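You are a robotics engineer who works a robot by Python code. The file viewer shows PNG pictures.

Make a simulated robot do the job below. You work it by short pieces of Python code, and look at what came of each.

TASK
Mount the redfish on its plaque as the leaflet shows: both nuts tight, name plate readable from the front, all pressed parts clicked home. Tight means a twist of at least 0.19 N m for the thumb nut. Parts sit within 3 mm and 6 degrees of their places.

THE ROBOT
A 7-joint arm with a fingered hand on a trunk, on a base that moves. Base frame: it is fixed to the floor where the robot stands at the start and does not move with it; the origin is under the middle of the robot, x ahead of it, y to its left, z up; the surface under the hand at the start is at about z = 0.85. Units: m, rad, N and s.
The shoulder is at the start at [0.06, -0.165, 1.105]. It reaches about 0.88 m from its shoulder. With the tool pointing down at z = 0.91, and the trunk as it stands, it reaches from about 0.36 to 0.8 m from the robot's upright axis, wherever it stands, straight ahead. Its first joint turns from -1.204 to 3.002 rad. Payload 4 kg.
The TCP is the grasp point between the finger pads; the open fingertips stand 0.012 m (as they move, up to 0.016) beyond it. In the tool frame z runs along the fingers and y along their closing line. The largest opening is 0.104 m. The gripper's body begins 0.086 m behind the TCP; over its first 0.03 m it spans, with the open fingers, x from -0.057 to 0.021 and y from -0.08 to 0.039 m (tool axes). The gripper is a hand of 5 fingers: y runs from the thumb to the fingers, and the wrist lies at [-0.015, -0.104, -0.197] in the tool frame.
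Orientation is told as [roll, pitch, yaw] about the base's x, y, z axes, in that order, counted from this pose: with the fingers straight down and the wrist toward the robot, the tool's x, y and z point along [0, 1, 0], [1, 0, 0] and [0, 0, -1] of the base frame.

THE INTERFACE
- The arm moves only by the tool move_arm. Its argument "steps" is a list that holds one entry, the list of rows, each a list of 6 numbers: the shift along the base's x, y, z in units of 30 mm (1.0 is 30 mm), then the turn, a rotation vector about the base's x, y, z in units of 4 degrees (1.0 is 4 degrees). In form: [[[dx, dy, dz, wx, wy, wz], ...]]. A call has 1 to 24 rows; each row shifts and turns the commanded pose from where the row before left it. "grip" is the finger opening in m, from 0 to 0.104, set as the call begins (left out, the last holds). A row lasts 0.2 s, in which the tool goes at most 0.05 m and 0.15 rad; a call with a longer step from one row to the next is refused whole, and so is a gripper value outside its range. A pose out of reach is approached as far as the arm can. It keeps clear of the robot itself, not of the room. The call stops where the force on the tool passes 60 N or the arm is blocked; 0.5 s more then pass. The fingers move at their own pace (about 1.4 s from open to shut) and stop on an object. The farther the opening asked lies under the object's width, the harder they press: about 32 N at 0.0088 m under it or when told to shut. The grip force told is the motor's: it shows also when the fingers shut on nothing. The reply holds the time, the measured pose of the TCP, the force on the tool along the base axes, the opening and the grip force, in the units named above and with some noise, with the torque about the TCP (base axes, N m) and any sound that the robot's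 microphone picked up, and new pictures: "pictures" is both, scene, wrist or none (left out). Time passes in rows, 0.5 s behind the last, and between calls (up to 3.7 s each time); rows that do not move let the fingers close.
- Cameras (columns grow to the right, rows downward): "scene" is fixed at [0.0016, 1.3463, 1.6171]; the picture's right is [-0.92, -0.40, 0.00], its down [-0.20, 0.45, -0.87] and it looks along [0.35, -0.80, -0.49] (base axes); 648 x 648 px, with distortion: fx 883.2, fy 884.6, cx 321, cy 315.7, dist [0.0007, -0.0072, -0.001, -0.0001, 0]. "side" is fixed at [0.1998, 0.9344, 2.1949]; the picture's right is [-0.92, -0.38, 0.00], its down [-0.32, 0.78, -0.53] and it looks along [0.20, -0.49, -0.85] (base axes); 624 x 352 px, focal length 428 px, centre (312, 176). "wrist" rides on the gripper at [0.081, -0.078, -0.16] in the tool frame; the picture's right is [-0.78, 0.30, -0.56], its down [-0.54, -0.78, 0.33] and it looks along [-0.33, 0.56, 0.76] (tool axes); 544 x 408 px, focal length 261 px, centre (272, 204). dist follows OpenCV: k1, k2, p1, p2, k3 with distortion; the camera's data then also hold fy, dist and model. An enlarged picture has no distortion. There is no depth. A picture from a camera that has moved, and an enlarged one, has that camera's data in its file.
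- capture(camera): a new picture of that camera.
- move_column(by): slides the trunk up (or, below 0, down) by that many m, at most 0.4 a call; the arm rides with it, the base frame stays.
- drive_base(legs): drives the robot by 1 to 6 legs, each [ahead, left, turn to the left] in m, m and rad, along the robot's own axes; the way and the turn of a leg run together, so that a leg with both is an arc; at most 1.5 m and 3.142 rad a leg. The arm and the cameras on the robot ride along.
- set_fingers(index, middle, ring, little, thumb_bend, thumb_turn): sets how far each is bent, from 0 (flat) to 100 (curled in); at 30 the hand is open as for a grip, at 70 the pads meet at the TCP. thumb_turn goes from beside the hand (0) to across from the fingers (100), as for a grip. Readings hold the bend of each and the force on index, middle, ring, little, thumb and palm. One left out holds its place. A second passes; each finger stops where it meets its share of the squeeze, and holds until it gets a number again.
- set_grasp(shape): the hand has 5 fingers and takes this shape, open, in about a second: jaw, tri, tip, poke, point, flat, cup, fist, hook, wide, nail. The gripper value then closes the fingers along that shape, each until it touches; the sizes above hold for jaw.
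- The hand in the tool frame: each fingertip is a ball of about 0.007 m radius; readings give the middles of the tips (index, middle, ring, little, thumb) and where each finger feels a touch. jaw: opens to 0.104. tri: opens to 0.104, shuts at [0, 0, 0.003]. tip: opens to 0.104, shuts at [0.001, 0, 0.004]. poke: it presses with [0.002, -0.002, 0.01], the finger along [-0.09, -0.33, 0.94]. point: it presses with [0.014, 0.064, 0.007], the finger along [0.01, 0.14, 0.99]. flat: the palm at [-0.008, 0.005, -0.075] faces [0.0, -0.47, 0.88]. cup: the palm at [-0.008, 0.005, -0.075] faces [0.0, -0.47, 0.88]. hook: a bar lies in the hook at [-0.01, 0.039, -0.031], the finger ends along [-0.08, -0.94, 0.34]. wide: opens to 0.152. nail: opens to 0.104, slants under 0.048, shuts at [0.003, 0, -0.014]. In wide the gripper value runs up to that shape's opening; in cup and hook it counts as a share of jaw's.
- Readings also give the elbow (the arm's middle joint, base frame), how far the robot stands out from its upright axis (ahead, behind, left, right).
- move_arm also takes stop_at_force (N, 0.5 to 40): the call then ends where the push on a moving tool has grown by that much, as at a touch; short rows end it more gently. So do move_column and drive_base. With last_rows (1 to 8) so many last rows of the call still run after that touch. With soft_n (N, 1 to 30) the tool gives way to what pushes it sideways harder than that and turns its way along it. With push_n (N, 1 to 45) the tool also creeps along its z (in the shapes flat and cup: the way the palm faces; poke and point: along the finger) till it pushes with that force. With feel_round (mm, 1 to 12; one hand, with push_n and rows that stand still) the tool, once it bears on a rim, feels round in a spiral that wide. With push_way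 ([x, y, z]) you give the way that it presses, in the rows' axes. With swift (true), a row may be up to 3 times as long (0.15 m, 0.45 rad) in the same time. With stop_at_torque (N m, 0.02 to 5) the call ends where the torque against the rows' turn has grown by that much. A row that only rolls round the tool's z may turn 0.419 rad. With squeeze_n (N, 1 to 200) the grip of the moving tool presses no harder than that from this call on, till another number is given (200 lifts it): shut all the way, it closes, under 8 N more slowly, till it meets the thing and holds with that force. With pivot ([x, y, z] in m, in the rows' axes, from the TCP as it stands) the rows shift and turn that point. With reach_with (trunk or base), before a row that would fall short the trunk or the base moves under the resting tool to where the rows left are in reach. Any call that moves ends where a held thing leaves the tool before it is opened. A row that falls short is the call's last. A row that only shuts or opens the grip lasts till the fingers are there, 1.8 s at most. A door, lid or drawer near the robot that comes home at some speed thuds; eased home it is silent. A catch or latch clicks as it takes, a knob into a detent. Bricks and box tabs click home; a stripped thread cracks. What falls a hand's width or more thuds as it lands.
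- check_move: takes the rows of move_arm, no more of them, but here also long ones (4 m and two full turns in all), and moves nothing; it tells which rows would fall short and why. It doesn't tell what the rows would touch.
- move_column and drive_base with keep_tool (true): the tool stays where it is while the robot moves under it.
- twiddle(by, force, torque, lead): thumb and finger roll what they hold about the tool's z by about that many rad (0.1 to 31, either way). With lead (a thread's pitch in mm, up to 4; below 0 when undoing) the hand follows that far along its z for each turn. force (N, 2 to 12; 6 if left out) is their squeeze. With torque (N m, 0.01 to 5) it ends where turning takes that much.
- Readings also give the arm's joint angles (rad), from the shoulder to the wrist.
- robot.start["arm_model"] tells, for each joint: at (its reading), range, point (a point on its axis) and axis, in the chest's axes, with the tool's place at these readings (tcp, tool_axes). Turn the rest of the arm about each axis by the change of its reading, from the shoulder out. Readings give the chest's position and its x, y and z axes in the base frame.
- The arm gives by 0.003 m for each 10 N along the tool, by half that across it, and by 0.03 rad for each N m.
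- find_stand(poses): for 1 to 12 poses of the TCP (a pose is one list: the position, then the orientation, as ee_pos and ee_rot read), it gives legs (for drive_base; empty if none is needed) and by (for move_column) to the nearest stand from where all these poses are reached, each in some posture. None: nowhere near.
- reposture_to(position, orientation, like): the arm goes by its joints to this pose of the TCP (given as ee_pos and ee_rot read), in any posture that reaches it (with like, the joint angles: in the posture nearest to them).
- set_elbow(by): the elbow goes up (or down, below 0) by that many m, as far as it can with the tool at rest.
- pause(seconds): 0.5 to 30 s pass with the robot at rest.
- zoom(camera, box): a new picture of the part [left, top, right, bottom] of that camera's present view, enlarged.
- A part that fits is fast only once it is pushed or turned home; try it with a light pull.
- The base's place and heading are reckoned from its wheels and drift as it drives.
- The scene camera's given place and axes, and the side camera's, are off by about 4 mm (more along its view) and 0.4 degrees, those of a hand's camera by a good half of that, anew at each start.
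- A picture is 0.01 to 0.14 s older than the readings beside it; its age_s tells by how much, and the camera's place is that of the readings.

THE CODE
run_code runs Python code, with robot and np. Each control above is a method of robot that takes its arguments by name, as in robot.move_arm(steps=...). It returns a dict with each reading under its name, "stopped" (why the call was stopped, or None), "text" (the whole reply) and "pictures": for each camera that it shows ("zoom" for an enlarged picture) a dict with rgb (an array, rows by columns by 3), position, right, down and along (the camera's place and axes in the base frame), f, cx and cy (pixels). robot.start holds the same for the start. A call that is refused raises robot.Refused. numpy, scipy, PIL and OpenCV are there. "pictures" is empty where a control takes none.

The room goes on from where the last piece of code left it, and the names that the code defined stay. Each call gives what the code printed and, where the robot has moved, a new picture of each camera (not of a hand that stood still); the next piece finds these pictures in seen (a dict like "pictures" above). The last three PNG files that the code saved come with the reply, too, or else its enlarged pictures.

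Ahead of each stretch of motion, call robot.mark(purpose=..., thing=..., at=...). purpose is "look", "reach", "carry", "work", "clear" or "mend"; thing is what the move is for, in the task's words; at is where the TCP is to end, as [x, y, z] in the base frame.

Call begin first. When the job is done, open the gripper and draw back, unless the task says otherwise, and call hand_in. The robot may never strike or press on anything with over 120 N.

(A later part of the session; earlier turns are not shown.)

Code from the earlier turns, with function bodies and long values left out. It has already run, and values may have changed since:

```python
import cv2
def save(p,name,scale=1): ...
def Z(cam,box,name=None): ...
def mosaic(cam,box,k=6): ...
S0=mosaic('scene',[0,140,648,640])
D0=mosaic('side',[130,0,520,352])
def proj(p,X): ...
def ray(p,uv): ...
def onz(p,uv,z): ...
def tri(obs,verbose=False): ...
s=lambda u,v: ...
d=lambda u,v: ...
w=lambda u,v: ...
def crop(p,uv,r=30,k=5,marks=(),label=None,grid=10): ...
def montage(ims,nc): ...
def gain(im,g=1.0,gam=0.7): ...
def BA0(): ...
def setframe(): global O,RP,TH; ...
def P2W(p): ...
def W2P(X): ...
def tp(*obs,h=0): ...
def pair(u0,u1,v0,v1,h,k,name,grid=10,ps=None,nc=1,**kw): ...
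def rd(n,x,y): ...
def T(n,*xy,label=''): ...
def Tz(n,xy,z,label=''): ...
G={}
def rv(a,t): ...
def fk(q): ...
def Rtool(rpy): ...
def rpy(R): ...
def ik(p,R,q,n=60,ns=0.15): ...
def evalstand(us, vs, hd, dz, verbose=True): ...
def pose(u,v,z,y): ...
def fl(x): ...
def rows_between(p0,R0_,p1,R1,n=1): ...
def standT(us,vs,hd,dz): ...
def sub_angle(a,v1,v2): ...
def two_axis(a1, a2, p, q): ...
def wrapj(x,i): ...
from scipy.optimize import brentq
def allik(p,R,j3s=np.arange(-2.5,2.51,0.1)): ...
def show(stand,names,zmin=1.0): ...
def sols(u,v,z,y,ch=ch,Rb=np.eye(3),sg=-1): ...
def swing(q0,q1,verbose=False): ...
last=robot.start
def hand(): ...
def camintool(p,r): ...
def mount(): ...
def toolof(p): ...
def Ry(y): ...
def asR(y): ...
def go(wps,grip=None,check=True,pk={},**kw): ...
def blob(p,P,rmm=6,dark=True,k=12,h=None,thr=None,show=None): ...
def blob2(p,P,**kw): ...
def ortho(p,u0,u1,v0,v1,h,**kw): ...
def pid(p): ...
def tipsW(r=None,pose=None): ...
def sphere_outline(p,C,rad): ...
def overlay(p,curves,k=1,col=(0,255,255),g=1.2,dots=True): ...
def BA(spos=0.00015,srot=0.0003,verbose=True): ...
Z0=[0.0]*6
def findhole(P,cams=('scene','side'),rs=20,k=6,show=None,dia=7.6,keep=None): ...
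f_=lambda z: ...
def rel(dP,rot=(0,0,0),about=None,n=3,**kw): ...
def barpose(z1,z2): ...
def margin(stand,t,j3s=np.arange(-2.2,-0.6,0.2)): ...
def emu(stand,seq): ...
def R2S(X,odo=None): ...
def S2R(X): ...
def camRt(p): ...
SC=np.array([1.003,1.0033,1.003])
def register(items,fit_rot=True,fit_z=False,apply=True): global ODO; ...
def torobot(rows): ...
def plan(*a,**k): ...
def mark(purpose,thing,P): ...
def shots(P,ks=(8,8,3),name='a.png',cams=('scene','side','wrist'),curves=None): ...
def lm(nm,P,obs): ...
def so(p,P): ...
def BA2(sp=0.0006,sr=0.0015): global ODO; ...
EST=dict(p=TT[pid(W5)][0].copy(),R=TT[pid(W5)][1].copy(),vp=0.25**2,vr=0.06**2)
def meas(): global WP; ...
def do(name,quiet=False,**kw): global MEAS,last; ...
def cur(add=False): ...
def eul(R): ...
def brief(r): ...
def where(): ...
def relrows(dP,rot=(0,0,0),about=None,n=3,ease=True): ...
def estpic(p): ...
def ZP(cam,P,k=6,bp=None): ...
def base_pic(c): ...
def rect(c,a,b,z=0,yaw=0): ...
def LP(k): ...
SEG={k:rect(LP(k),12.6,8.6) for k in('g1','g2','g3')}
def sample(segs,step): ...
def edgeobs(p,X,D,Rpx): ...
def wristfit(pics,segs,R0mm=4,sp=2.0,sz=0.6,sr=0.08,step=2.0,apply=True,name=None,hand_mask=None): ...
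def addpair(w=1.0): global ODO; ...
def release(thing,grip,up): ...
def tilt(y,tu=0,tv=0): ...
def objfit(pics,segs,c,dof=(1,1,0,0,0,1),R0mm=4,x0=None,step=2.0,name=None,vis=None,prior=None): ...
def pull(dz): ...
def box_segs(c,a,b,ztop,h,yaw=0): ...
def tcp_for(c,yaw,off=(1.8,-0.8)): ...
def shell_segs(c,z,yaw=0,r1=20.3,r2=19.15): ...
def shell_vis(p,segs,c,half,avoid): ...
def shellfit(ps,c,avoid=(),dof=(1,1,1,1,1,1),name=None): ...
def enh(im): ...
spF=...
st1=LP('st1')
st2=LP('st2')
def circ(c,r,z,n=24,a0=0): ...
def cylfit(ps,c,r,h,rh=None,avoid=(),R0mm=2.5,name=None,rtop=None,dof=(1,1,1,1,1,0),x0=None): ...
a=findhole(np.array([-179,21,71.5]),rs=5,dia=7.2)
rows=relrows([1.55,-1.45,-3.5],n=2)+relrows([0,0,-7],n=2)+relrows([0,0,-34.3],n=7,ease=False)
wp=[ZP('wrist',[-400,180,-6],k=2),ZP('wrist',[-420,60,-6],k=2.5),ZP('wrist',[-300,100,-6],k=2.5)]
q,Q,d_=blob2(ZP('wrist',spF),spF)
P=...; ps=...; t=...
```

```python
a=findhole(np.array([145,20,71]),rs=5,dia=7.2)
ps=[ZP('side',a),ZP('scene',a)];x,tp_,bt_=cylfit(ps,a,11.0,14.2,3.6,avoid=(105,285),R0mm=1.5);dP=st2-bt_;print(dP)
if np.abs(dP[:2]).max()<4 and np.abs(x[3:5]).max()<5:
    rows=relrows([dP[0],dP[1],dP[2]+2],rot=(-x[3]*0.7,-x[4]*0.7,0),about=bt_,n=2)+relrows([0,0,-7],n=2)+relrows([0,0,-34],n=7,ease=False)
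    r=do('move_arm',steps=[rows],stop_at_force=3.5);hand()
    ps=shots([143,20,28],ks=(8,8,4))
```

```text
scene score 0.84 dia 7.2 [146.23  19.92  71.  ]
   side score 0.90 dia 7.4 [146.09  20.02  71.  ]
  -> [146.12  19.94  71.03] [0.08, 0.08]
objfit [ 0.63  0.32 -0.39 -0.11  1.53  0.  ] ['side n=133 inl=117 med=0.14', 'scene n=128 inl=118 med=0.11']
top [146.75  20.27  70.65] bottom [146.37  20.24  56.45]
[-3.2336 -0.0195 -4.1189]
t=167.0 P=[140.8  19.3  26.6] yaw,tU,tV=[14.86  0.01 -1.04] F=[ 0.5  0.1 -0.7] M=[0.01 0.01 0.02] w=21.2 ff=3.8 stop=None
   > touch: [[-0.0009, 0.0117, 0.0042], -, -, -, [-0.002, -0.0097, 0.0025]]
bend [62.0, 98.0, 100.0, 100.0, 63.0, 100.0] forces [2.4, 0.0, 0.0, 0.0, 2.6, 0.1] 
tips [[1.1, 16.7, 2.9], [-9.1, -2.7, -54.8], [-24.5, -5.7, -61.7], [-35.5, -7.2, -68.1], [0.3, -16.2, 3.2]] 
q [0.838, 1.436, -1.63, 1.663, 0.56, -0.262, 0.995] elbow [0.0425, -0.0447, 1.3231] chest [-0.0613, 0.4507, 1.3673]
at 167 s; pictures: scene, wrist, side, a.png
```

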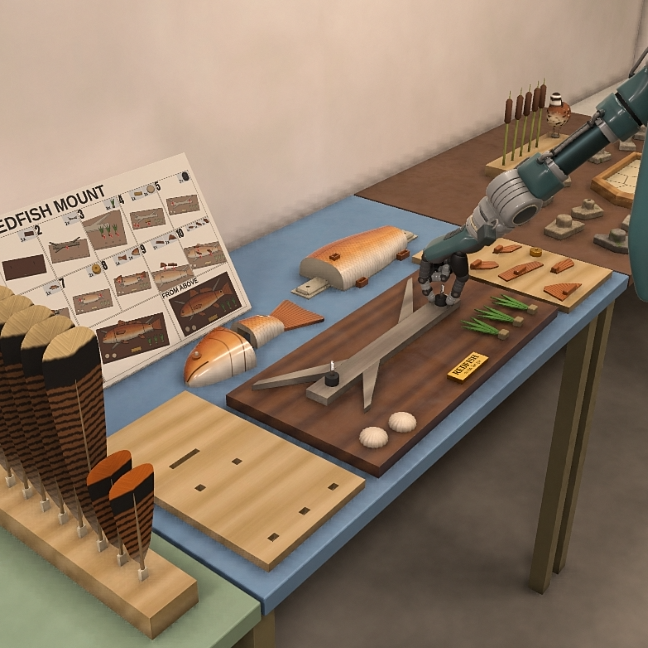

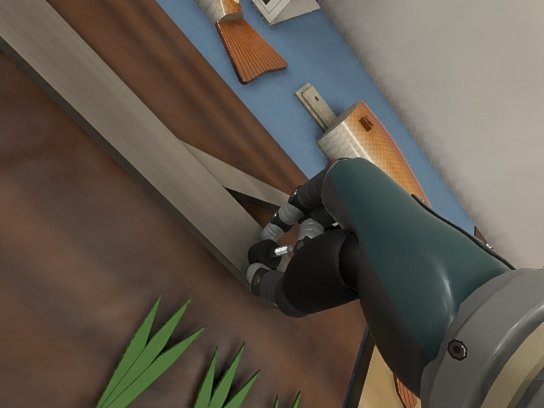

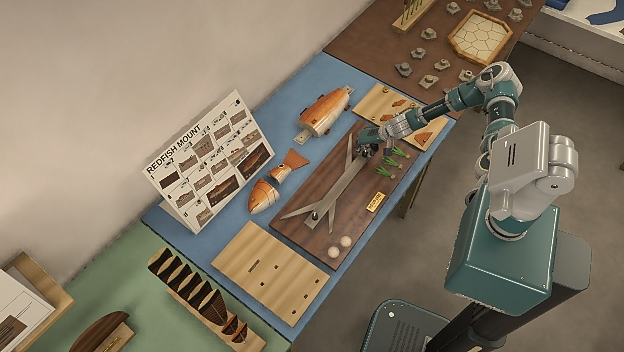

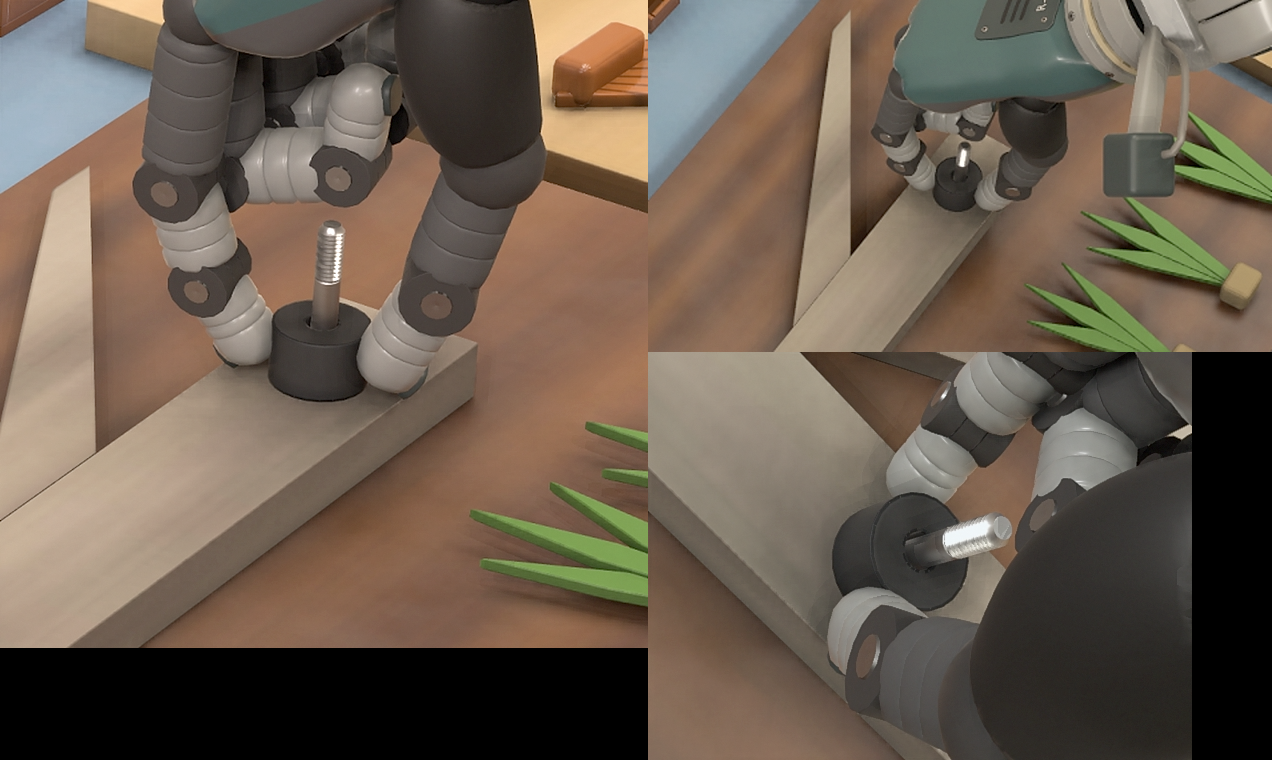

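```python
T2=[(443,64,8,90),(-200,228,-8,-5),(367,-125,8,90),(236,272,-8,-1),(-27,20,40,0),(-27,20,80,0),(485,131,6,0),(475,-5,6,0),(-178,20,55,20),(143,20,55,0),(-165,20,42,0),(-95,243,-8,-5),(145,20,42,0),(383,-15,8,90),(431,-66,8,90),(-65,92,55,90),(35,84,55,90),(-112,8,100,90),(-92,-43,55,90),(60,-35,55,90),(328,93,6,0),(-210,30,85,10)]
res=[]
for us in [100,140,180,220]:
  for vs in [-380,-340,-300,-260]:
    for hd in [0,13.4,25]:
      for dz in [0.12,0.18,0.25]:
        ms=[]
        for t in T2:
            ms.append(margin((us,vs,hd,dz),t))
            if ms[-1]<0: break
        res.append((round(min(ms),2),us,vs,hd,dz,np.round(ms,1)))
res.sort(key=lambda x:-x[0])
for x in res[:12]: print(*x)
```

```text
0.24 140 -380 13.4 0.12 [0.4 0.4 0.6 0.8 0.4 0.3 0.9 0.7 0.6 0.2 0.6 0.7 0.3 0.5 0.5 1.  0.9 0.7 0.5 0.5 0.7 0.6]
0.24 140 -380 25 0.12 [0.4 0.5 0.5 0.8 0.4 0.3 0.8 0.5 0.6 0.2 0.6 0.8 0.3 0.5 0.5 1.  0.9 0.7 0.5 0.5 0.7 0.6]
0.22 100 -340 0 0.18 [0.2 0.4 0.5 0.9 0.3 0.2 0.8 0.4 0.5 0.2 0.5 0.7 0.2 0.7 0.6 0.9 0.8 0.5 0.4 0.4 0.8 0.5]
0.22 100 -340 13.4 0.18 [0.2 0.6 0.4 0.9 0.3 0.2 0.8 0.5 0.5 0.2 0.5 0.9 0.2 0.3 0.3 0.9 0.8 0.5 0.4 0.4 0.8 0.6]
0.22 180 -380 13.4 0.12 [0.6 0.2 0.6 0.8 0.4 0.4 1.1 0.7 0.7 0.2 0.6 0.6 0.3 0.5 0.6 1.  0.9 0.7 0.6 0.5 0.7 0.6]
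0.22 180 -380 25 0.12 [0.5 0.2 0.5 0.8 0.4 0.4 0.9 0.5 0.7 0.2 0.6 0.6 0.3 0.5 0.5 1.  0.9 0.7 0.6 0.5 0.7 0.6]
0.21 140 -380 0 0.12 [0.4 0.2 0.6 0.8 0.4 0.3 0.9 0.8 0.6 0.2 0.5 0.5 0.3 0.7 0.6 0.9 0.9 0.7 0.5 0.5 0.7 0.5]
0.21 140 -380 25 0.18 [0.2 0.3 0.4 0.7 0.5 0.4 0.6 0.3 0.7 0.3 0.6 0.6 0.3 0.3 0.3 1.1 1.  0.7 0.6 0.5 0.8 0.7]
0.2 140 -340 0 0.18 [0.5 0.3 0.6 0.9 0.4 0.3 1.  0.4 0.6 0.2 0.4 0.5 0.2 0.8 0.6 0.9 0.8 0.6 0.5 0.4 0.7 0.4]
0.2 180 -340 13.4 0.18 [0.7 0.3 0.5 0.9 0.4 0.4 1.1 0.4 0.7 0.2 0.5 0.6 0.2 0.4 0.4 0.9 0.8 0.6 0.5 0.4 0.6 0.5]
0.19 100 -340 25 0.18 [0.2 0.7 0.4 0.9 0.3 0.2 0.2 0.5 0.5 0.2 0.5 0.9 0.2 0.3 0.2 0.9 0.8 0.5 0.4 0.4 0.8 0.6]
0.17 140 -340 13.4 0.18 [0.5 0.5 0.5 0.9 0.4 0.3 1.  0.2 0.6 0.2 0.6 0.8 0.2 0.4 0.4 0.9 0.8 0.6 0.5 0.4 0.7 0.6]
at 167 s; pictures: none, as the robot has not moved
```

```python
def emu(stand,seq):
    b,Rb=standT(*stand);c=np.array(last['chest position'])
    Rn=rv([0,0,1],last['robot x, y, heading'][2])
    p0=np.array(last['ee_pos']);Rc=Rtool(last['ee_rot']);rows=[]
    for s_ in seq:
        p1=Rn@Rb.T@(P2W(s_[:3])-b)+c;R1=Rn@Rb.T@asR(s_[3])
        rows+=rows_between(p0,Rc,p1,R1);p0,Rc=p1,R1
    try: r=robot.check_move(steps=[rows]); return r['text'].split('\n')[0][:200]
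    except robot.Refused as e: return str(e)
sA=[(236,272,90,-1),(236,272,-12,-1),(236,272,80,-1),(-27,20,80,0),(-27,20,36,0),(-27,20,130,0),(485,131,70,0),(485,131,6,0),(485,131,130,0),(143,20,110,0),(143,20,52,0),(143,20,52,-30),(143,20,110,0),(475,-5,60,0),(475,-5,6,0),(-178,20,130,20),(-178,20,52,20),(-178,20,52,-10)]
sB=[(-178,20,110,20),(-200,228,60,-5),(-200,228,-12,-5),(-165,20,90,0),(-165,20,36,0),(-95,243,70,-5),(-95,243,-10,-5),(145,20,100,0),(145,20,40,0),(145,20,110,0),(367,-125,60,90),(367,-125,8,90),(-65,92,130,90),(-65,92,55,90)]
sC=[(-65,92,130,90),(443,64,60,90),(443,64,8,90),(-92,-43,100,90),(-92,-43,55,90),(431,-66,60,90),(431,-66,8,90),(-112,8,130,90),(-112,8,98,90),(328,93,60,60),(328,93,6,60),(-210,30,120,20),(-210,30,80,20)]
for st in [(140,-370,12.4,0.15),(150,-360,12.4,0.17)]:
    print(st);[print('  ',emu(st,s_)) for s_ in(sA,sB,sC)]
b_,Rb_=standT(140,-370,12.4,0.15);print(S2R(b_),last['chest position'],last['robot x, y, heading'])
```

```text
(140, -370, 12.4, 0.15)
   every row is in reach
   every row is in reach
   every row is in reach
(150, -360, 12.4, 0.17)
   every row is in reach
   every row is in reach
   every row is in reach
[-0.0668  0.2722  1.255 ] [-0.0613, 0.4507, 1.3673] [-0.0637, 0.456, -0.005]
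at 167 s; pictures: scene, wrist, side
```

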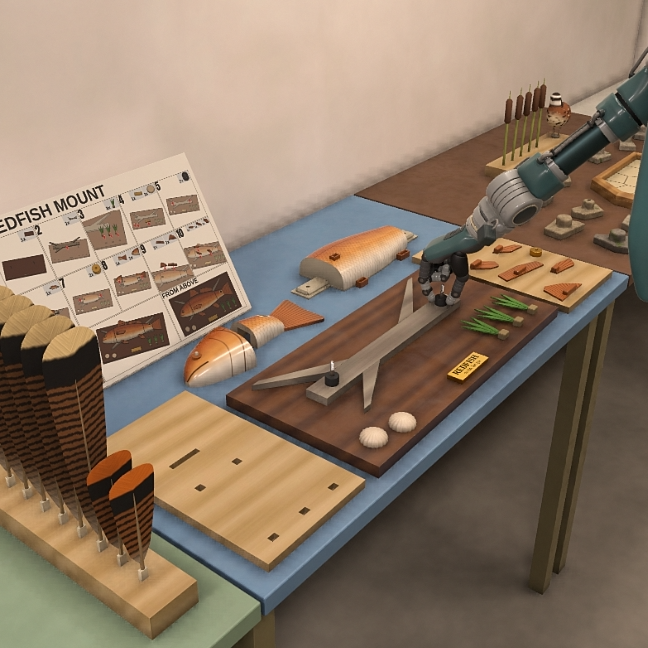

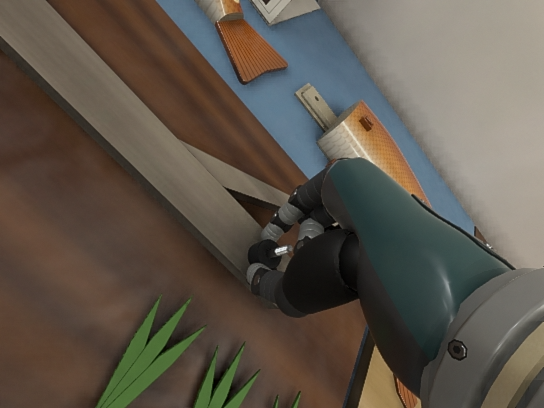

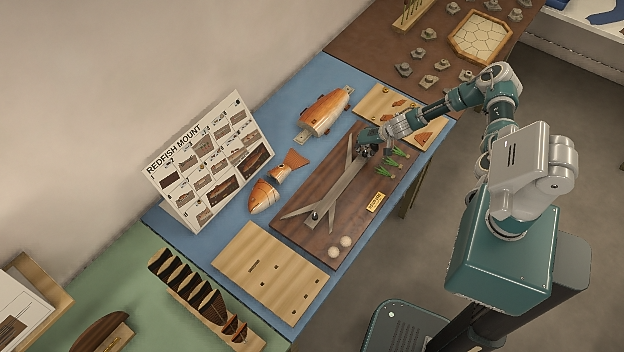

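```python
P=W2P(EST['p']);mark('clear','spacer',P+[0,0,50])
r=do('move_arm',steps=[[Z0]],grip=0.036)
mark('reach','body',(236,272,-10))
r=go([(P[0],P[1],100,15),(56,229,190,-1)],pk=dict(rad=[30]))
r=do('set_grasp',shape='wide');hand()
r=do('drive_base',legs=[[0.0,-0.185,0.0]]);print(r['robot x, y, heading'])
r=do('move_column',by=-0.10);hand()
```

```text
t=168.5 P=[140.8  19.2  26.7] yaw,tU,tV=[14.86 -0.03 -1.03] F=[-0.6  0.3 -0.3] M=[-0.    0.01  0.02] w=37.5 ff=0.1 stop=None
   > mean force: [0.09, 0.11, -0.01]
11 rows
t=171.1 P=[ 56.6 228.7 190.5] yaw,tU,tV=[-1.09 -0.18 -0.23] F=[ 0.9 -0.2 -1.1] M=[ 0.02  0.   -0.02] w=37.5 ff=0.1 stop=None
t=172.0 P=[ 56.8 228.5 190.5] yaw,tU,tV=[-1.08 -0.19 -0.26] F=[ 0.   0.3 -0.5] M=[-0.01  0.03  0.03] w=147.0 ff=0.0 stop=None
bend [17.0, 19.0, 21.0, 12.0, 0.0, 100.0] forces [0.0, 0.1, 0.1, 0.1, 0.0, 0.0] 
tips [[3.9, 79.4, -11.9], [-11.3, 78.4, -11.2], [-28.7, 72.5, -10.4], [-45.8, 70.1, -29.2], [-1.3, -81.4, -13.0]] 
q [1.288, 1.056, -1.442, 1.326, 1.063, -0.887, 0.682] elbow [0.1711, 0.0032, 1.3095] chest [-0.0595, 0.4497, 1.3588]
t=174.4 P=[239.1 268.2 189.8] yaw,tU,tV=[-1.3  -0.23 -0.21] F=[ 0.1  0.1 -0.4] M=[0.   0.   0.02] w=152.2 ff=0.0 stop=None
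[-0.065, 0.2686, -0.008]
t=176.1 P=[238.  267.9  91.1] yaw,tU,tV=[-1.2  -0.16 -0.25] F=[0.2 0.5 0.1] M=[-0.03 -0.02  0.01] w=152.2 ff=0.0 stop=None
bend [14.0, 16.0, 13.0, 0.0, 0.0, 100.0] forces [0.0, 0.0, 0.1, 0.0, 0.0, 0.0] 
tips [[6.5, 81.9, -14.3], [-11.0, 83.1, -13.4], [-27.7, 84.0, -16.4], [-45.4, 78.5, -38.7], [1.9, -84.0, -14.7]] 
q [1.281, 1.056, -1.435, 1.325, 1.061, -0.885, 0.679] elbow [0.1668, -0.1833, 1.2101] chest [-0.0615, 0.2662, 1.259]
at 176 s; pictures: scene, wrist, side
```

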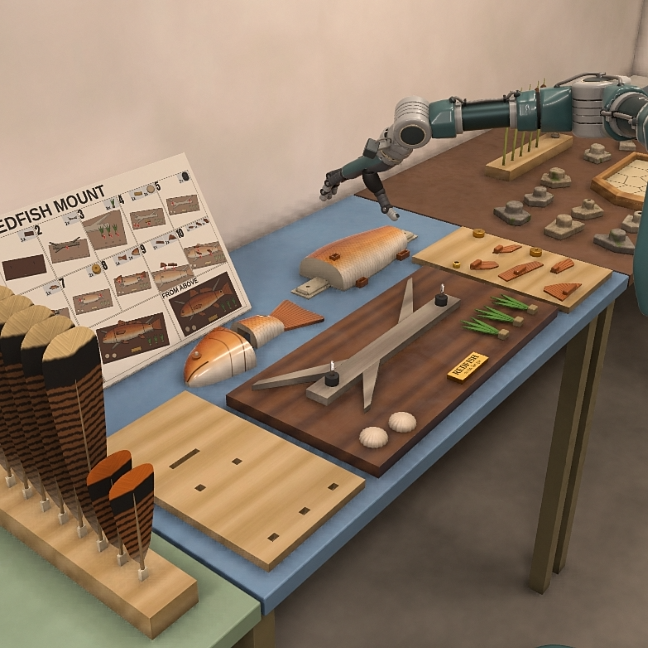

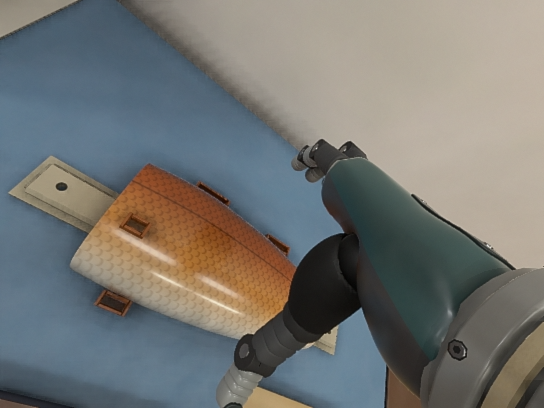

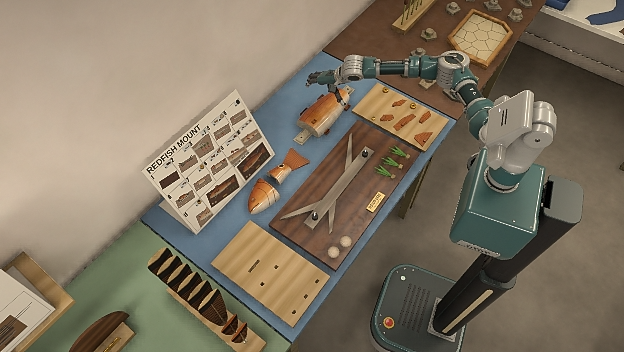

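```python
bh1=findhole(LP('bh1'),rs=4);bh2=W2P(onz(D0,blob2(D0,G['bh2']*[1,1,0]+[0,0,bh1[2]])[0],O[2]+bh1[2]/1000));print(bh1,bh2,np.linalg.norm(bh2-bh1))
byaw=np.degrees(np.arctan2(*(bh2-bh1)[[1,0]]));Rb0=rv([0,0,1],np.radians(byaw));print(byaw)
def B0(P): return np.array([bh1[0],bh1[1],-20.0])+np.asarray(P,float)@Rb0.T
def B0i(P): return (np.asarray(P,float)-[bh1[0],bh1[1],-20.0])@Rb0
for k in ['tongue','tongueF','boss','lat','D1b','D2b']: print(k,np.round(B0i(LP(k)),2))
for k in ['sPelv','sAnal','sPect']: print(k,np.round(B0i(G[k]),2))
print(B0i(np.array([427.1,243.9,-16.1])*SC),B0i(np.array([127.7,221.2,-20])*SC))
wp=[ZP('wrist',bh1,k=3),ZP('wrist',G['sPelv'],k=3),ZP('wrist',[410,260,-16],k=4)]
Q=findhole(bh1,cams=('wrist',),rs=10,k=4);print(Q-bh1)
EST['p']=EST['p']-RP@((Q-bh1)*[1,1,0])/1000
bm=[(np.array([-24.7,-21.8,3.9]),np.array([40,-21.8,3.9])),(np.array([-24.7,21.9,3.9]),np.array([40,21.9,3.9])),(np.array([-24.7,-21.8,3.9]),np.array([-24.7,21.9,3.9]))]+circ((0,0),3.8,11,12)+[(np.array([343.2,-21.8,3.9]),np.array([343.2,10,3.9])),(np.array([320,-21.8,3.9]),np.array([343.2,-21.8,3.9]))]
x,tf=objfit([S0,D0],[(B0(a),B0(b)) for a,b in bm],bh1,dof=(1,1,1,0,0,1),R0mm=1.2)
wristfit(wp,[(B0(a),B0(b)) for a,b in bm]+SEG['plaque'][3:],R0mm=2,sr=0.15,name='a.png',step=1.0)
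PAIRS=[];addpair()
pair(110,400,190,360,-19,4.5,'b.png',ps=[D0,estpic(mosaic('wrist',[50,150,345,360],k=3))],grid=10)
```

```text
scene score 0.96 dia 7.7 [ 85.92 274.45  -9.17]
   side score 0.94 dia 7.9 [ 85.86 274.46  -9.17]
  -> [ 85.86 274.42  -9.13] [0.02, 0.02]
[ 85.8572 274.424   -9.1312] [406.9954 266.9595  -9.1312] 321.2248651995336
-1.3315410674640853
tongue [-24.87 -21.75   3.76]
tongueF [-24.72  22.15   3.38]
boss [-17.11 -12.87  11.  ]
lat [43.09 20.83 48.41]
D1b [134.54  78.44  11.81]
D2b [231.77  69.74  11.8 ]
sPelv [ 85.82 -63.19  12.11]
sAnal [238.03 -54.72  12.1 ]
sPect [ 65.78 -11.93  56.04]
[343.1222 -21.7517   3.8517] [ 43.4343 -51.4987  -0.06  ]
   wrist score 0.96 dia 7.8 [ 86.19 274.44  -9.13]
[0.3305 0.0162 0.    ]
objfit [ 0.01  0.01 -0.23  0.    0.   -0.02] ['scene n=139 inl=137 med=0.01', 'side n=147 inl=147 med=0.01']
wristfit d= [-0.54  0.33 -0.2  -0.03 -0.24 -0.04] n=251 inl=237 med=0.02 mm
tool [237.13 268.2   90.89] [-1.24 -0.19 -0.49]
odo turn -0.124 dz 0.01 res [[0.0, 0.0, -0.0]]
at 176 s; pictures: a.png, b.png
```

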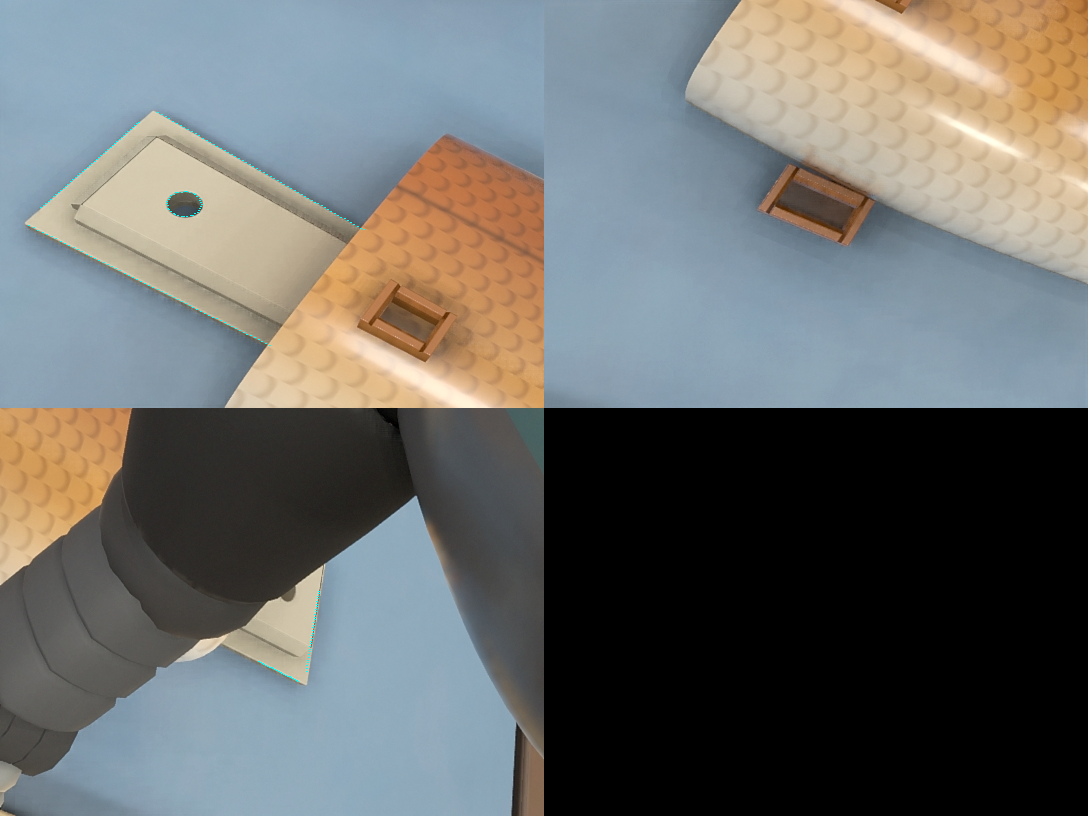

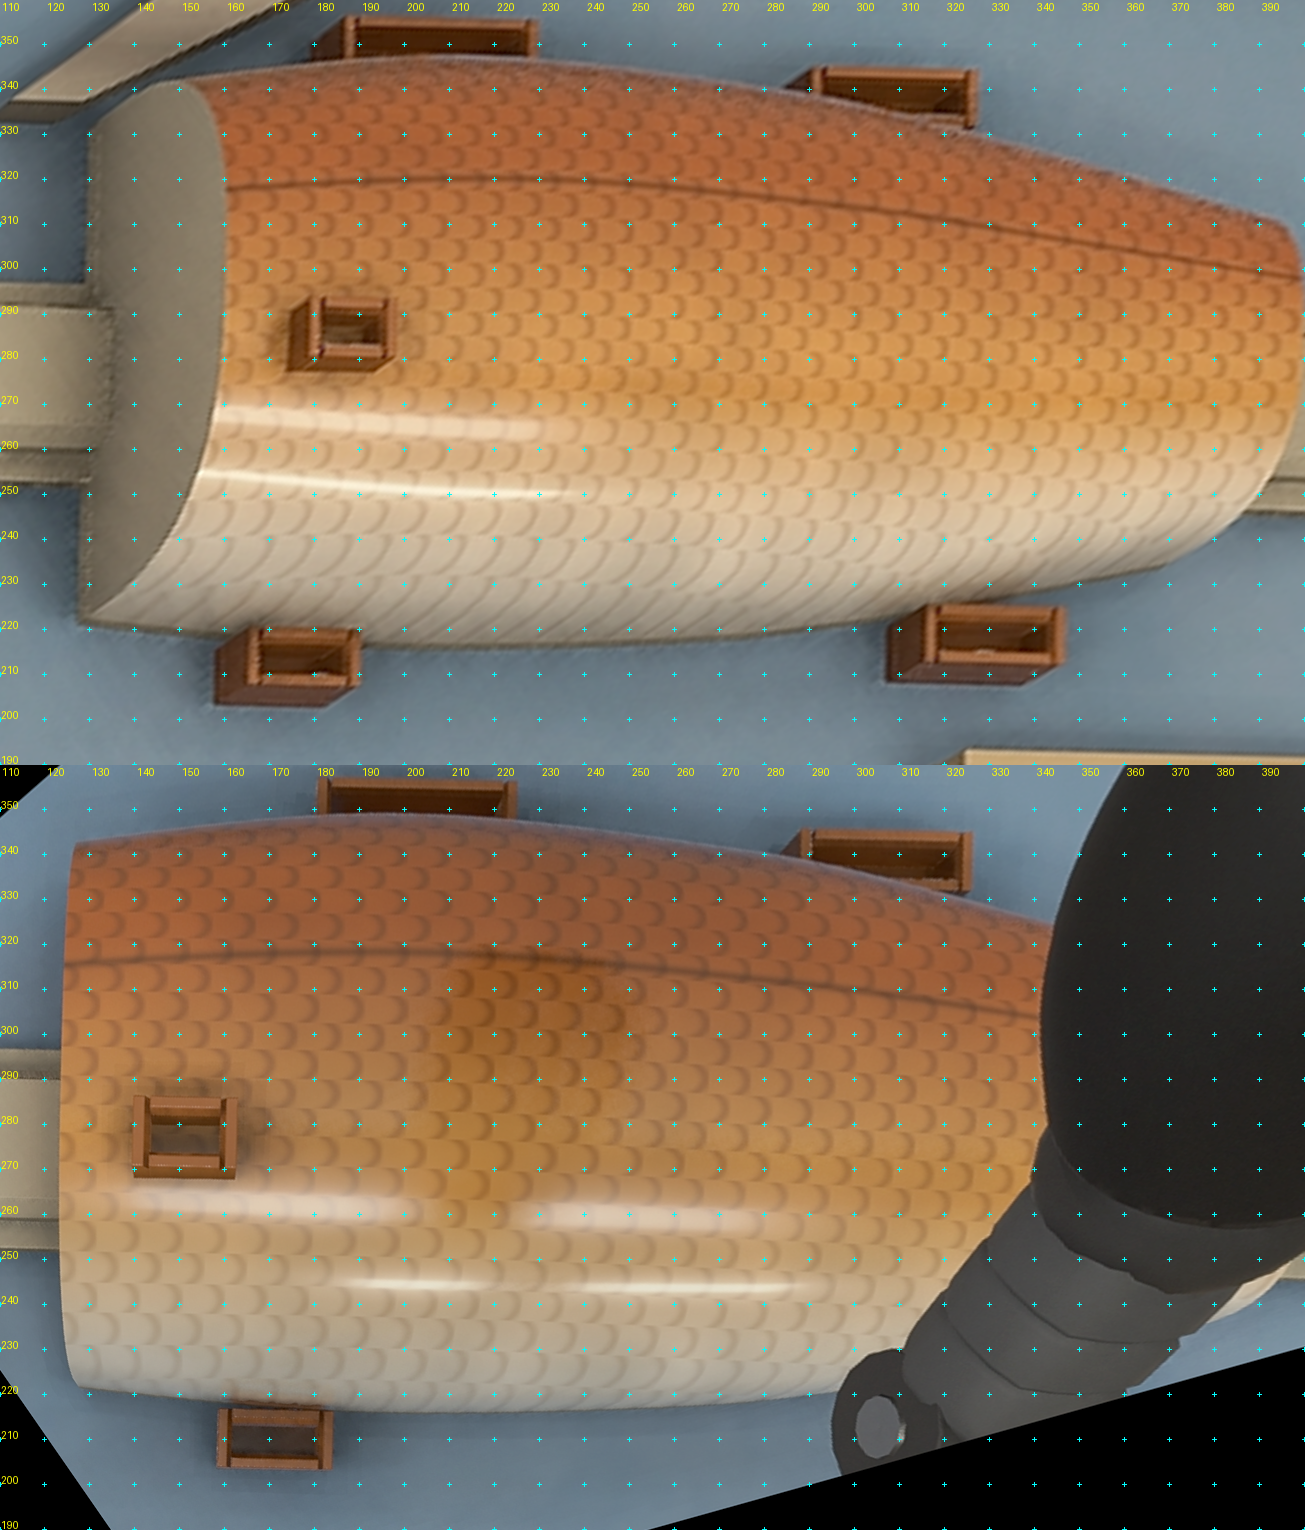

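```python
r=go([(240,276,50,-1.3),(240,276,-11.5,-1.3)],grip=0.138,pk=dict(vmax=22,acc=7,rad=20));hand()
if np.linalg.norm(r['ft_force'])<3:
    r=do('move_arm',steps=[[Z0]],grip=0.0,squeeze_n=30);hand()
ps=shots([240,276,10],ks=(3.5,4,1.3))
```

```text
8 rows
t=178.0 P=[240.9 275.7 -12.3] yaw,tU,tV=[-1.27  0.02  0.07] F=[-0.1  0.2 -0.3] M=[0.01 0.   0.02] w=138.1 ff=0.0 stop=None
bend [20.0, 20.0, 18.0, 9.0, 0.0, 100.0] forces [0.0, 0.0, 0.0, 0.0, 0.1, 0.0] 
tips [[6.0, 74.9, -8.2], [-11.1, 76.7, -7.2], [-27.6, 76.8, -10.7], [-44.1, 71.9, -30.3], [-0.3, -77.3, -9.4]] 
q [1.105, 0.942, -1.436, 1.121, 1.011, -0.67, 0.684] elbow [0.1846, -0.1589, 1.1653] chest [-0.0612, 0.2662, 1.259]
t=180.1 P=[241.7 275.3  -9.2] yaw,tU,tV=[-1.12  0.03  0.13] F=[ 0.4 -2.6  7.2] M=[-0.22 -0.01  0.19] w=102.3 ff=29.7 stop=None
   > mean force: [0.05, 0.0, 2.96]
   > touch: [[0.0058, 0.0595, -0.0033], [-0.0109, 0.0592, 0.003], [-0.0266, 0.0572, 0.0], [-0.0428, 0.0499, -0.0175], [0.0001, -0.0546, -0.0029]]
bend [28.0, 28.0, 29.0, 33.0, 35.0, 97.0] forces [14.4, 11.4, 5.9, 0.5, 35.9, 0.0] 
tips [[6.7, 64.4, -0.6], [-11.4, 63.4, 2.4], [-27.5, 61.6, 0.0], [-43.5, 54.9, -17.9], [-0.2, -60.3, 1.2]] 
q [1.11, 0.941, -1.435, 1.115, 1.023, -0.674, 0.67] elbow [0.1875, -0.1587, 1.166] chest [-0.0637, 0.2683, 1.2605]
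at 180 s; pictures: scene, wrist, side, a.png
```

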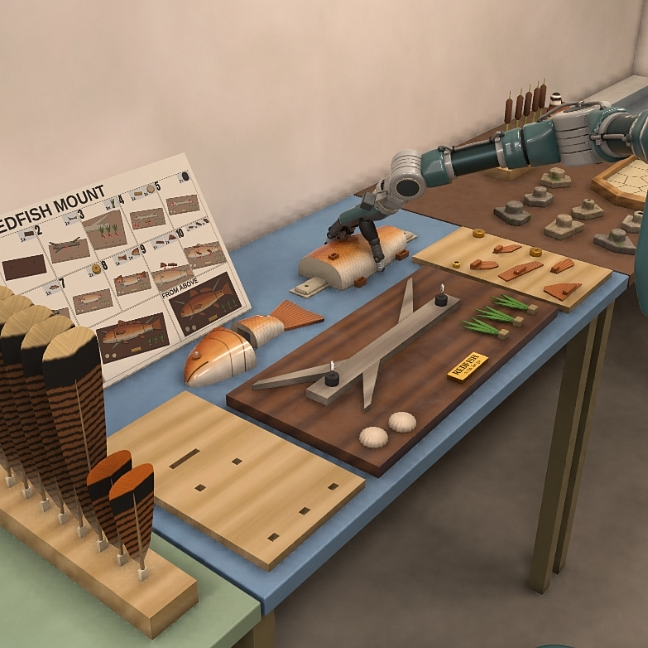

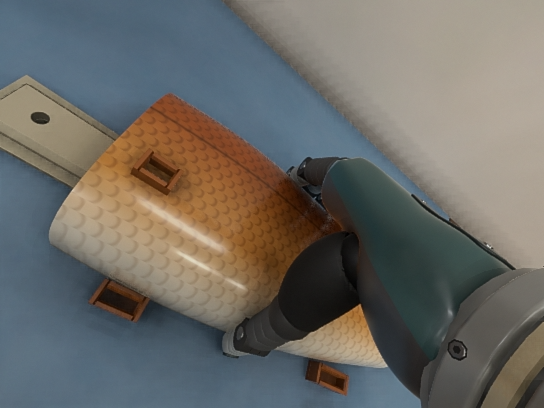

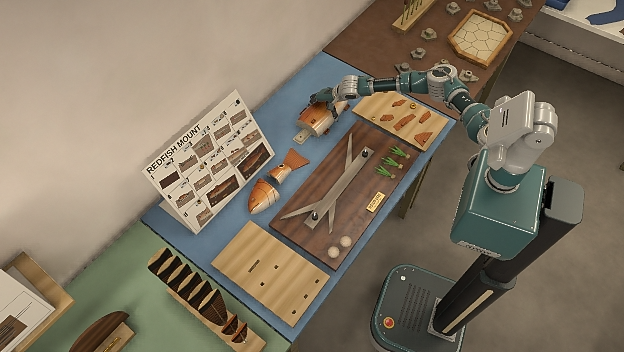

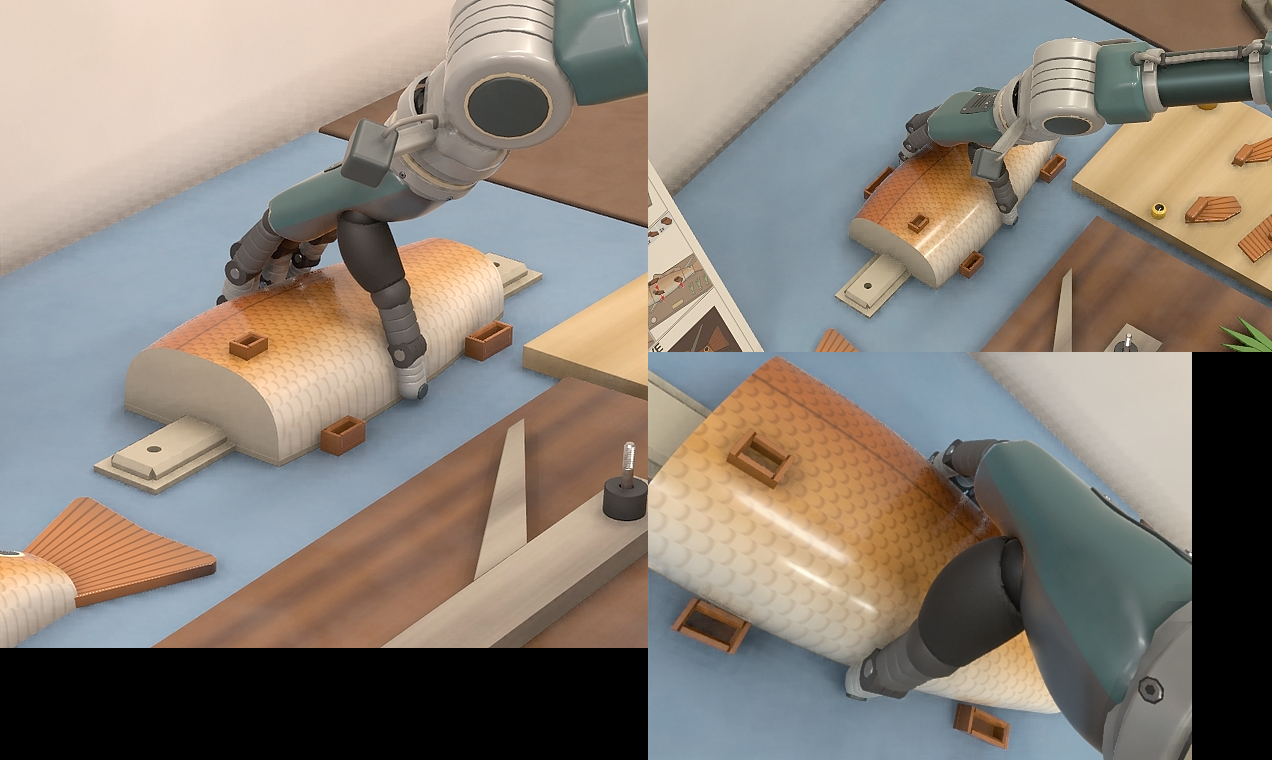

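```python
def bodyholes(a0,b0,rs=12):
    ka=[];kb=[]
    a=findhole(np.array(a0,float),rs=rs,keep=ka);findhole(np.array(b0,float),rs=rs,keep=kb)
    if len(kb)==2: b=W2P(tri(kb)[0])
    elif len(kb)==1:
        zb=brentq(lambda z:np.linalg.norm(W2P(onz(*kb[0],O[2]+z/1000))-a)-321.2,b0[2]-25,b0[2]+25);b=W2P(onz(*kb[0],O[2]+zb/1000))
    else: b=None
    print('holes',np.round(a,2),None if b is None else (np.round(b,2),round(np.linalg.norm(b-a),2),'yaw %.2f'%np.degrees(np.arctan2(*(b-a)[[1,0]]))));return a,b
a,b=bodyholes(bh1,bh2);wA=Z('wrist',[0,60,272,264])
mark('carry','body',(-24,22,37))
r=do('move_arm',steps=[relrows([0,0,20],n=4)+[Z0,Z0]]);hand()
a2,b2=bodyholes(a+[0,0,16],b+[0,0,16]);wB=Z('wrist',[0,60,272,264])
save(montage([wA['rgb'],wB['rgb']],2),'a.png')
```

```text
scene score 0.96 dia 7.7 [ 85.72 277.71  -9.13]
   side score 0.95 dia 7.8 [ 85.66 277.81  -9.13]
  -> [ 85.7  277.77  -9.14] [0.06, 0.06]
   scene score 0.55 dia 4.8 [408.44 266.32  -9.13]
   side score 0.32 dia 7.4 [420.26 260.86  -9.13]
Traceback (most recent call last):
  File "code91", line 10, in <module>
    a,b=bodyholes(bh1,bh2);wA=Z('wrist',[0,60,272,264])
        ~~~~~~~~~^^^^^^^^^
  File "code91", line 4, in bodyholes
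    a=findhole(np.array(a0,float),rs=rs,keep=ka);findhole(np.array(b0,float),rs=rs,keep=kb)
                                                 ~~~~~~~~^^^^^^^^^^^^^^^^^^^^^^^^^^^^^^^^^^
  File "code33", line 14, in findhole
    if len(obs)<2: return W2P(onz(obs[0][0],obs[0][1],O[2]+P[2]/1000))
                                  ~~~^^^
IndexError: list index out of range
at 180 s; pictures: 671_zoom.png, 672_zoom.png, 673_zoom.png
```

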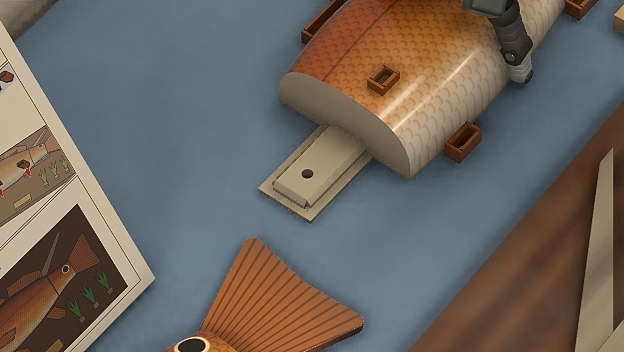

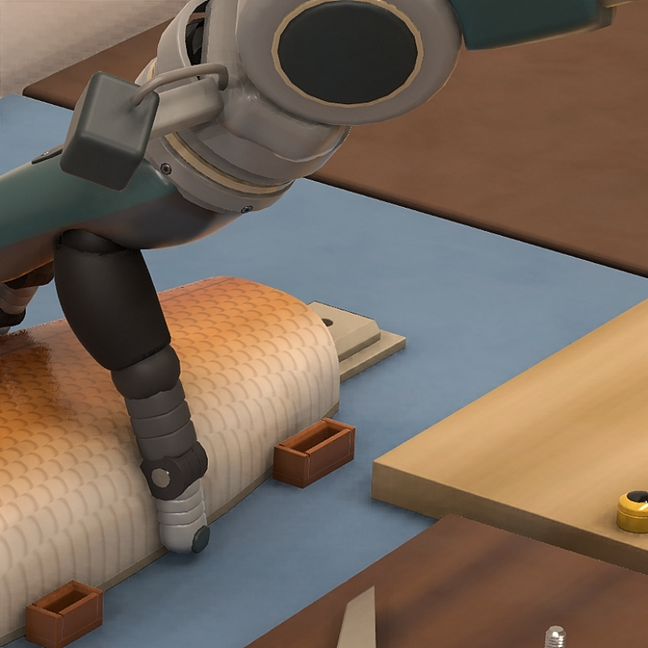

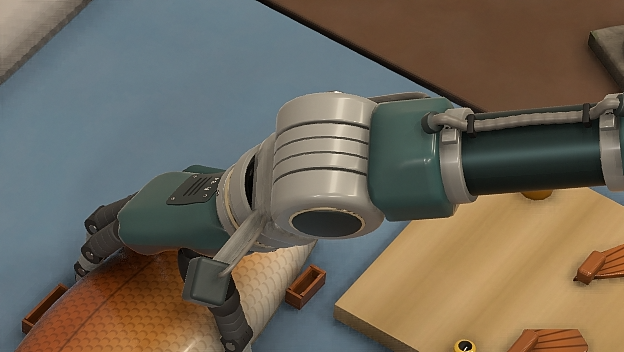

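```python
A_=lambda *p:np.array(p,float)
BM=[(A_(-24.8,-21.8,3.7),A_(40,-21.8,3.7)),(A_(-24.8,-21.8,0),A_(40,-21.8,0)),(A_(-24.8,-21.8,3.7),A_(-24.8,22,3.7)),(A_(-24.8,-21.8,0),A_(-24.8,22,0)),(A_(-17.1,12.9,10.9),A_(40,12.9,10.9))]+circ((0,0),3.85,10.9,10)
BM+=box_segs((85.8,-63.2),25,12.4,12.1,12.1)+box_segs((238.0,-54.7),31,12.4,12.1,12.1)+rect((65.8,-11.9),19,12.4,56.0)
BM+=[(A_(343.2,-21.8,3.7),A_(343.2,-8,3.7)),(A_(312,-21.8,3.7),A_(343.2,-21.8,3.7)),(A_(312,-21.8,0),A_(343.2,-21.8,0))]
def bodyfit(org,yaw,R0mm=3,name=None,pics=None,cams=('scene','side'),x0=None):
    Rz=rv([0,0,1],np.radians(yaw));f=lambda P:np.array(org,float)+np.asarray(P,float)@Rz.T
    if pics is None: pics=[ZP(c,f(P),k=k) for c in cams for P,k in([([30,-20,15],6),([285,-35,10],6)] if c=='scene' else [([30,-20,15],6),([260,-35,10],6)])]
    x,tf=objfit(pics,[(f(a),f(b)) for a,b in BM],f([160.6,0,0]),dof=(1,1,1,1,1,1),R0mm=R0mm,step=1.0,name=name,x0=x0)
    h1,h2=tf(f([0,0,0])),tf(f([321.2,0,0]));print('bottom of holes',np.round(h1,2),np.round(h2,2),'yaw %.2f'%(yaw+x[5]));return h1,h2,x,(lambda P:tf(f(P)))
bodyfit([bh1[0],bh1[1],-20],byaw,R0mm=1.2,pics=[S0,D0])
h1,h2,x,tfB=bodyfit([85.7,277.8,-20],-2.2,R0mm=2.5)
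wA=Z('wrist',[0,60,272,264])
mark('carry','body',(-24,22,37))
r=do('move_arm',steps=[relrows([0,0,20],n=4)+[Z0,Z0]]);hand()
wB=Z('wrist',[0,60,272,264]);save(montage([wA['rgb'],wB['rgb']],2),'b.png')
```

```text
objfit [ 0.25  0.07 -0.23 -0.25 -0.01 -0.01] ['scene n=742 inl=718 med=0.08', 'side n=610 inl=534 med=0.17']
bottom of holes [ 86.11 274.53 -20.28] [407.22 266.98 -20.18] yaw -1.35
objfit [ 0.28  1.19 -0.17 -0.18  0.01  0.4 ] ['scene n=486 inl=457 med=0.07', 'scene n=363 inl=360 med=0.09', 'side n=526 inl=471 med=0.15', 'side n=291 inl=240 med=0.16']
bottom of holes [ 85.94 277.88 -20.16] [406.98 267.76 -20.17] yaw -1.80
t=181.7 P=[240.8 277.4   7.9] yaw,tU,tV=[-1.26  0.03  0.1 ] F=[ 0.6  0.5 -4.3] M=[-0.01 -0.04  0.  ] w=102.9 ff=29.7 stop=None
   > mean force: [-0.04, 0.24, -3.88]
   > touch: [[0.0071, 0.0587, -0.0022], [-0.0119, 0.0584, 0.0031], [-0.027, 0.057, 0.0004], -, [0.0011, -0.0539, -0.0059]]
bend [28.0, 28.0, 29.0, 31.0, 36.0, 97.0] forces [15.1, 11.1, 6.3, 0.0, 32.9, 0.1] 
tips [[6.7, 64.4, -0.6], [-11.1, 63.2, 2.1], [-28.4, 60.5, -1.0], [-43.1, 57.1, -19.8], [0.9, -59.8, 1.1]] 
q [1.161, 0.969, -1.47, 1.166, 1.03, -0.707, 0.693] elbow [0.1834, -0.1647, 1.1769] chest [-0.0603, 0.2666, 1.258]
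at 182 s; pictures: scene, wrist, side, b.png
```

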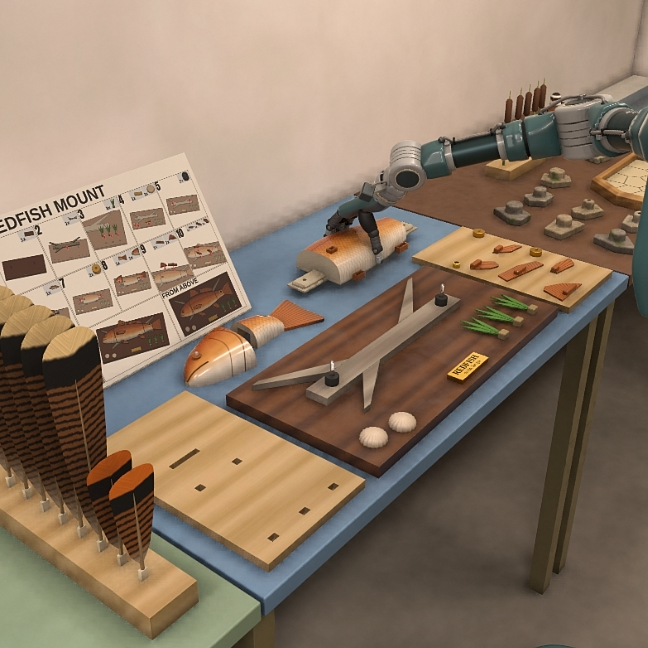

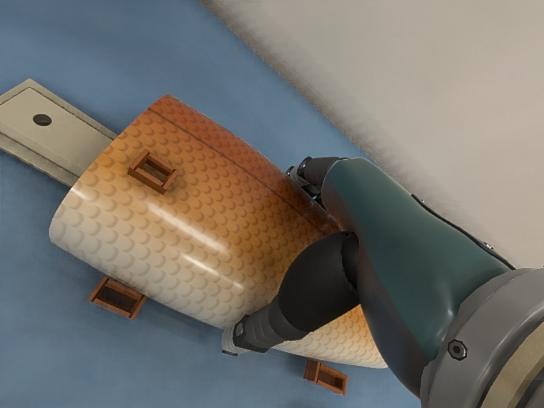

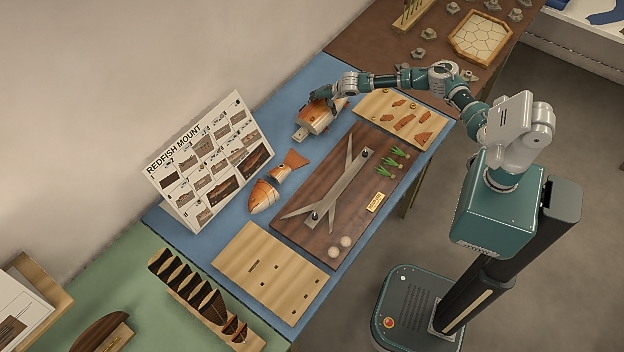

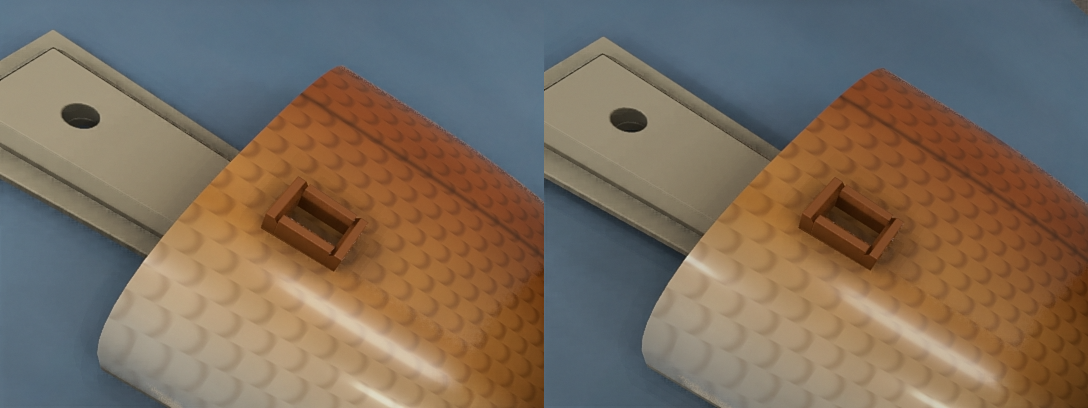

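```python
wC=Z('wrist',[0,60,272,264])
print(cv2.phaseCorrelate(wB['rgb'][130:330,200:400].mean(2),wC['rgb'][130:330,200:400].mean(2)))
h1,h2,x,tfB=bodyfit([85.9,279,-4],-1.8,R0mm=3.5,x0=[0,0,0,2,0,0],name='a.png')
```

```text
((-0.002617716836439854, -0.051218963502350334), 1.0008665367461007)
objfit [-1.13  1.19 -0.1   0.51 -1.19 -0.54] ['scene n=499 inl=497 med=0.09', 'scene n=359 inl=355 med=0.10', 'side n=591 inl=493 med=0.18', 'side n=251 inl=198 med=0.13']
bottom of holes [ 84.86 281.71  -7.38] [405.72 268.59  -0.82] yaw -2.34
at 182 s; pictures: a.png
```

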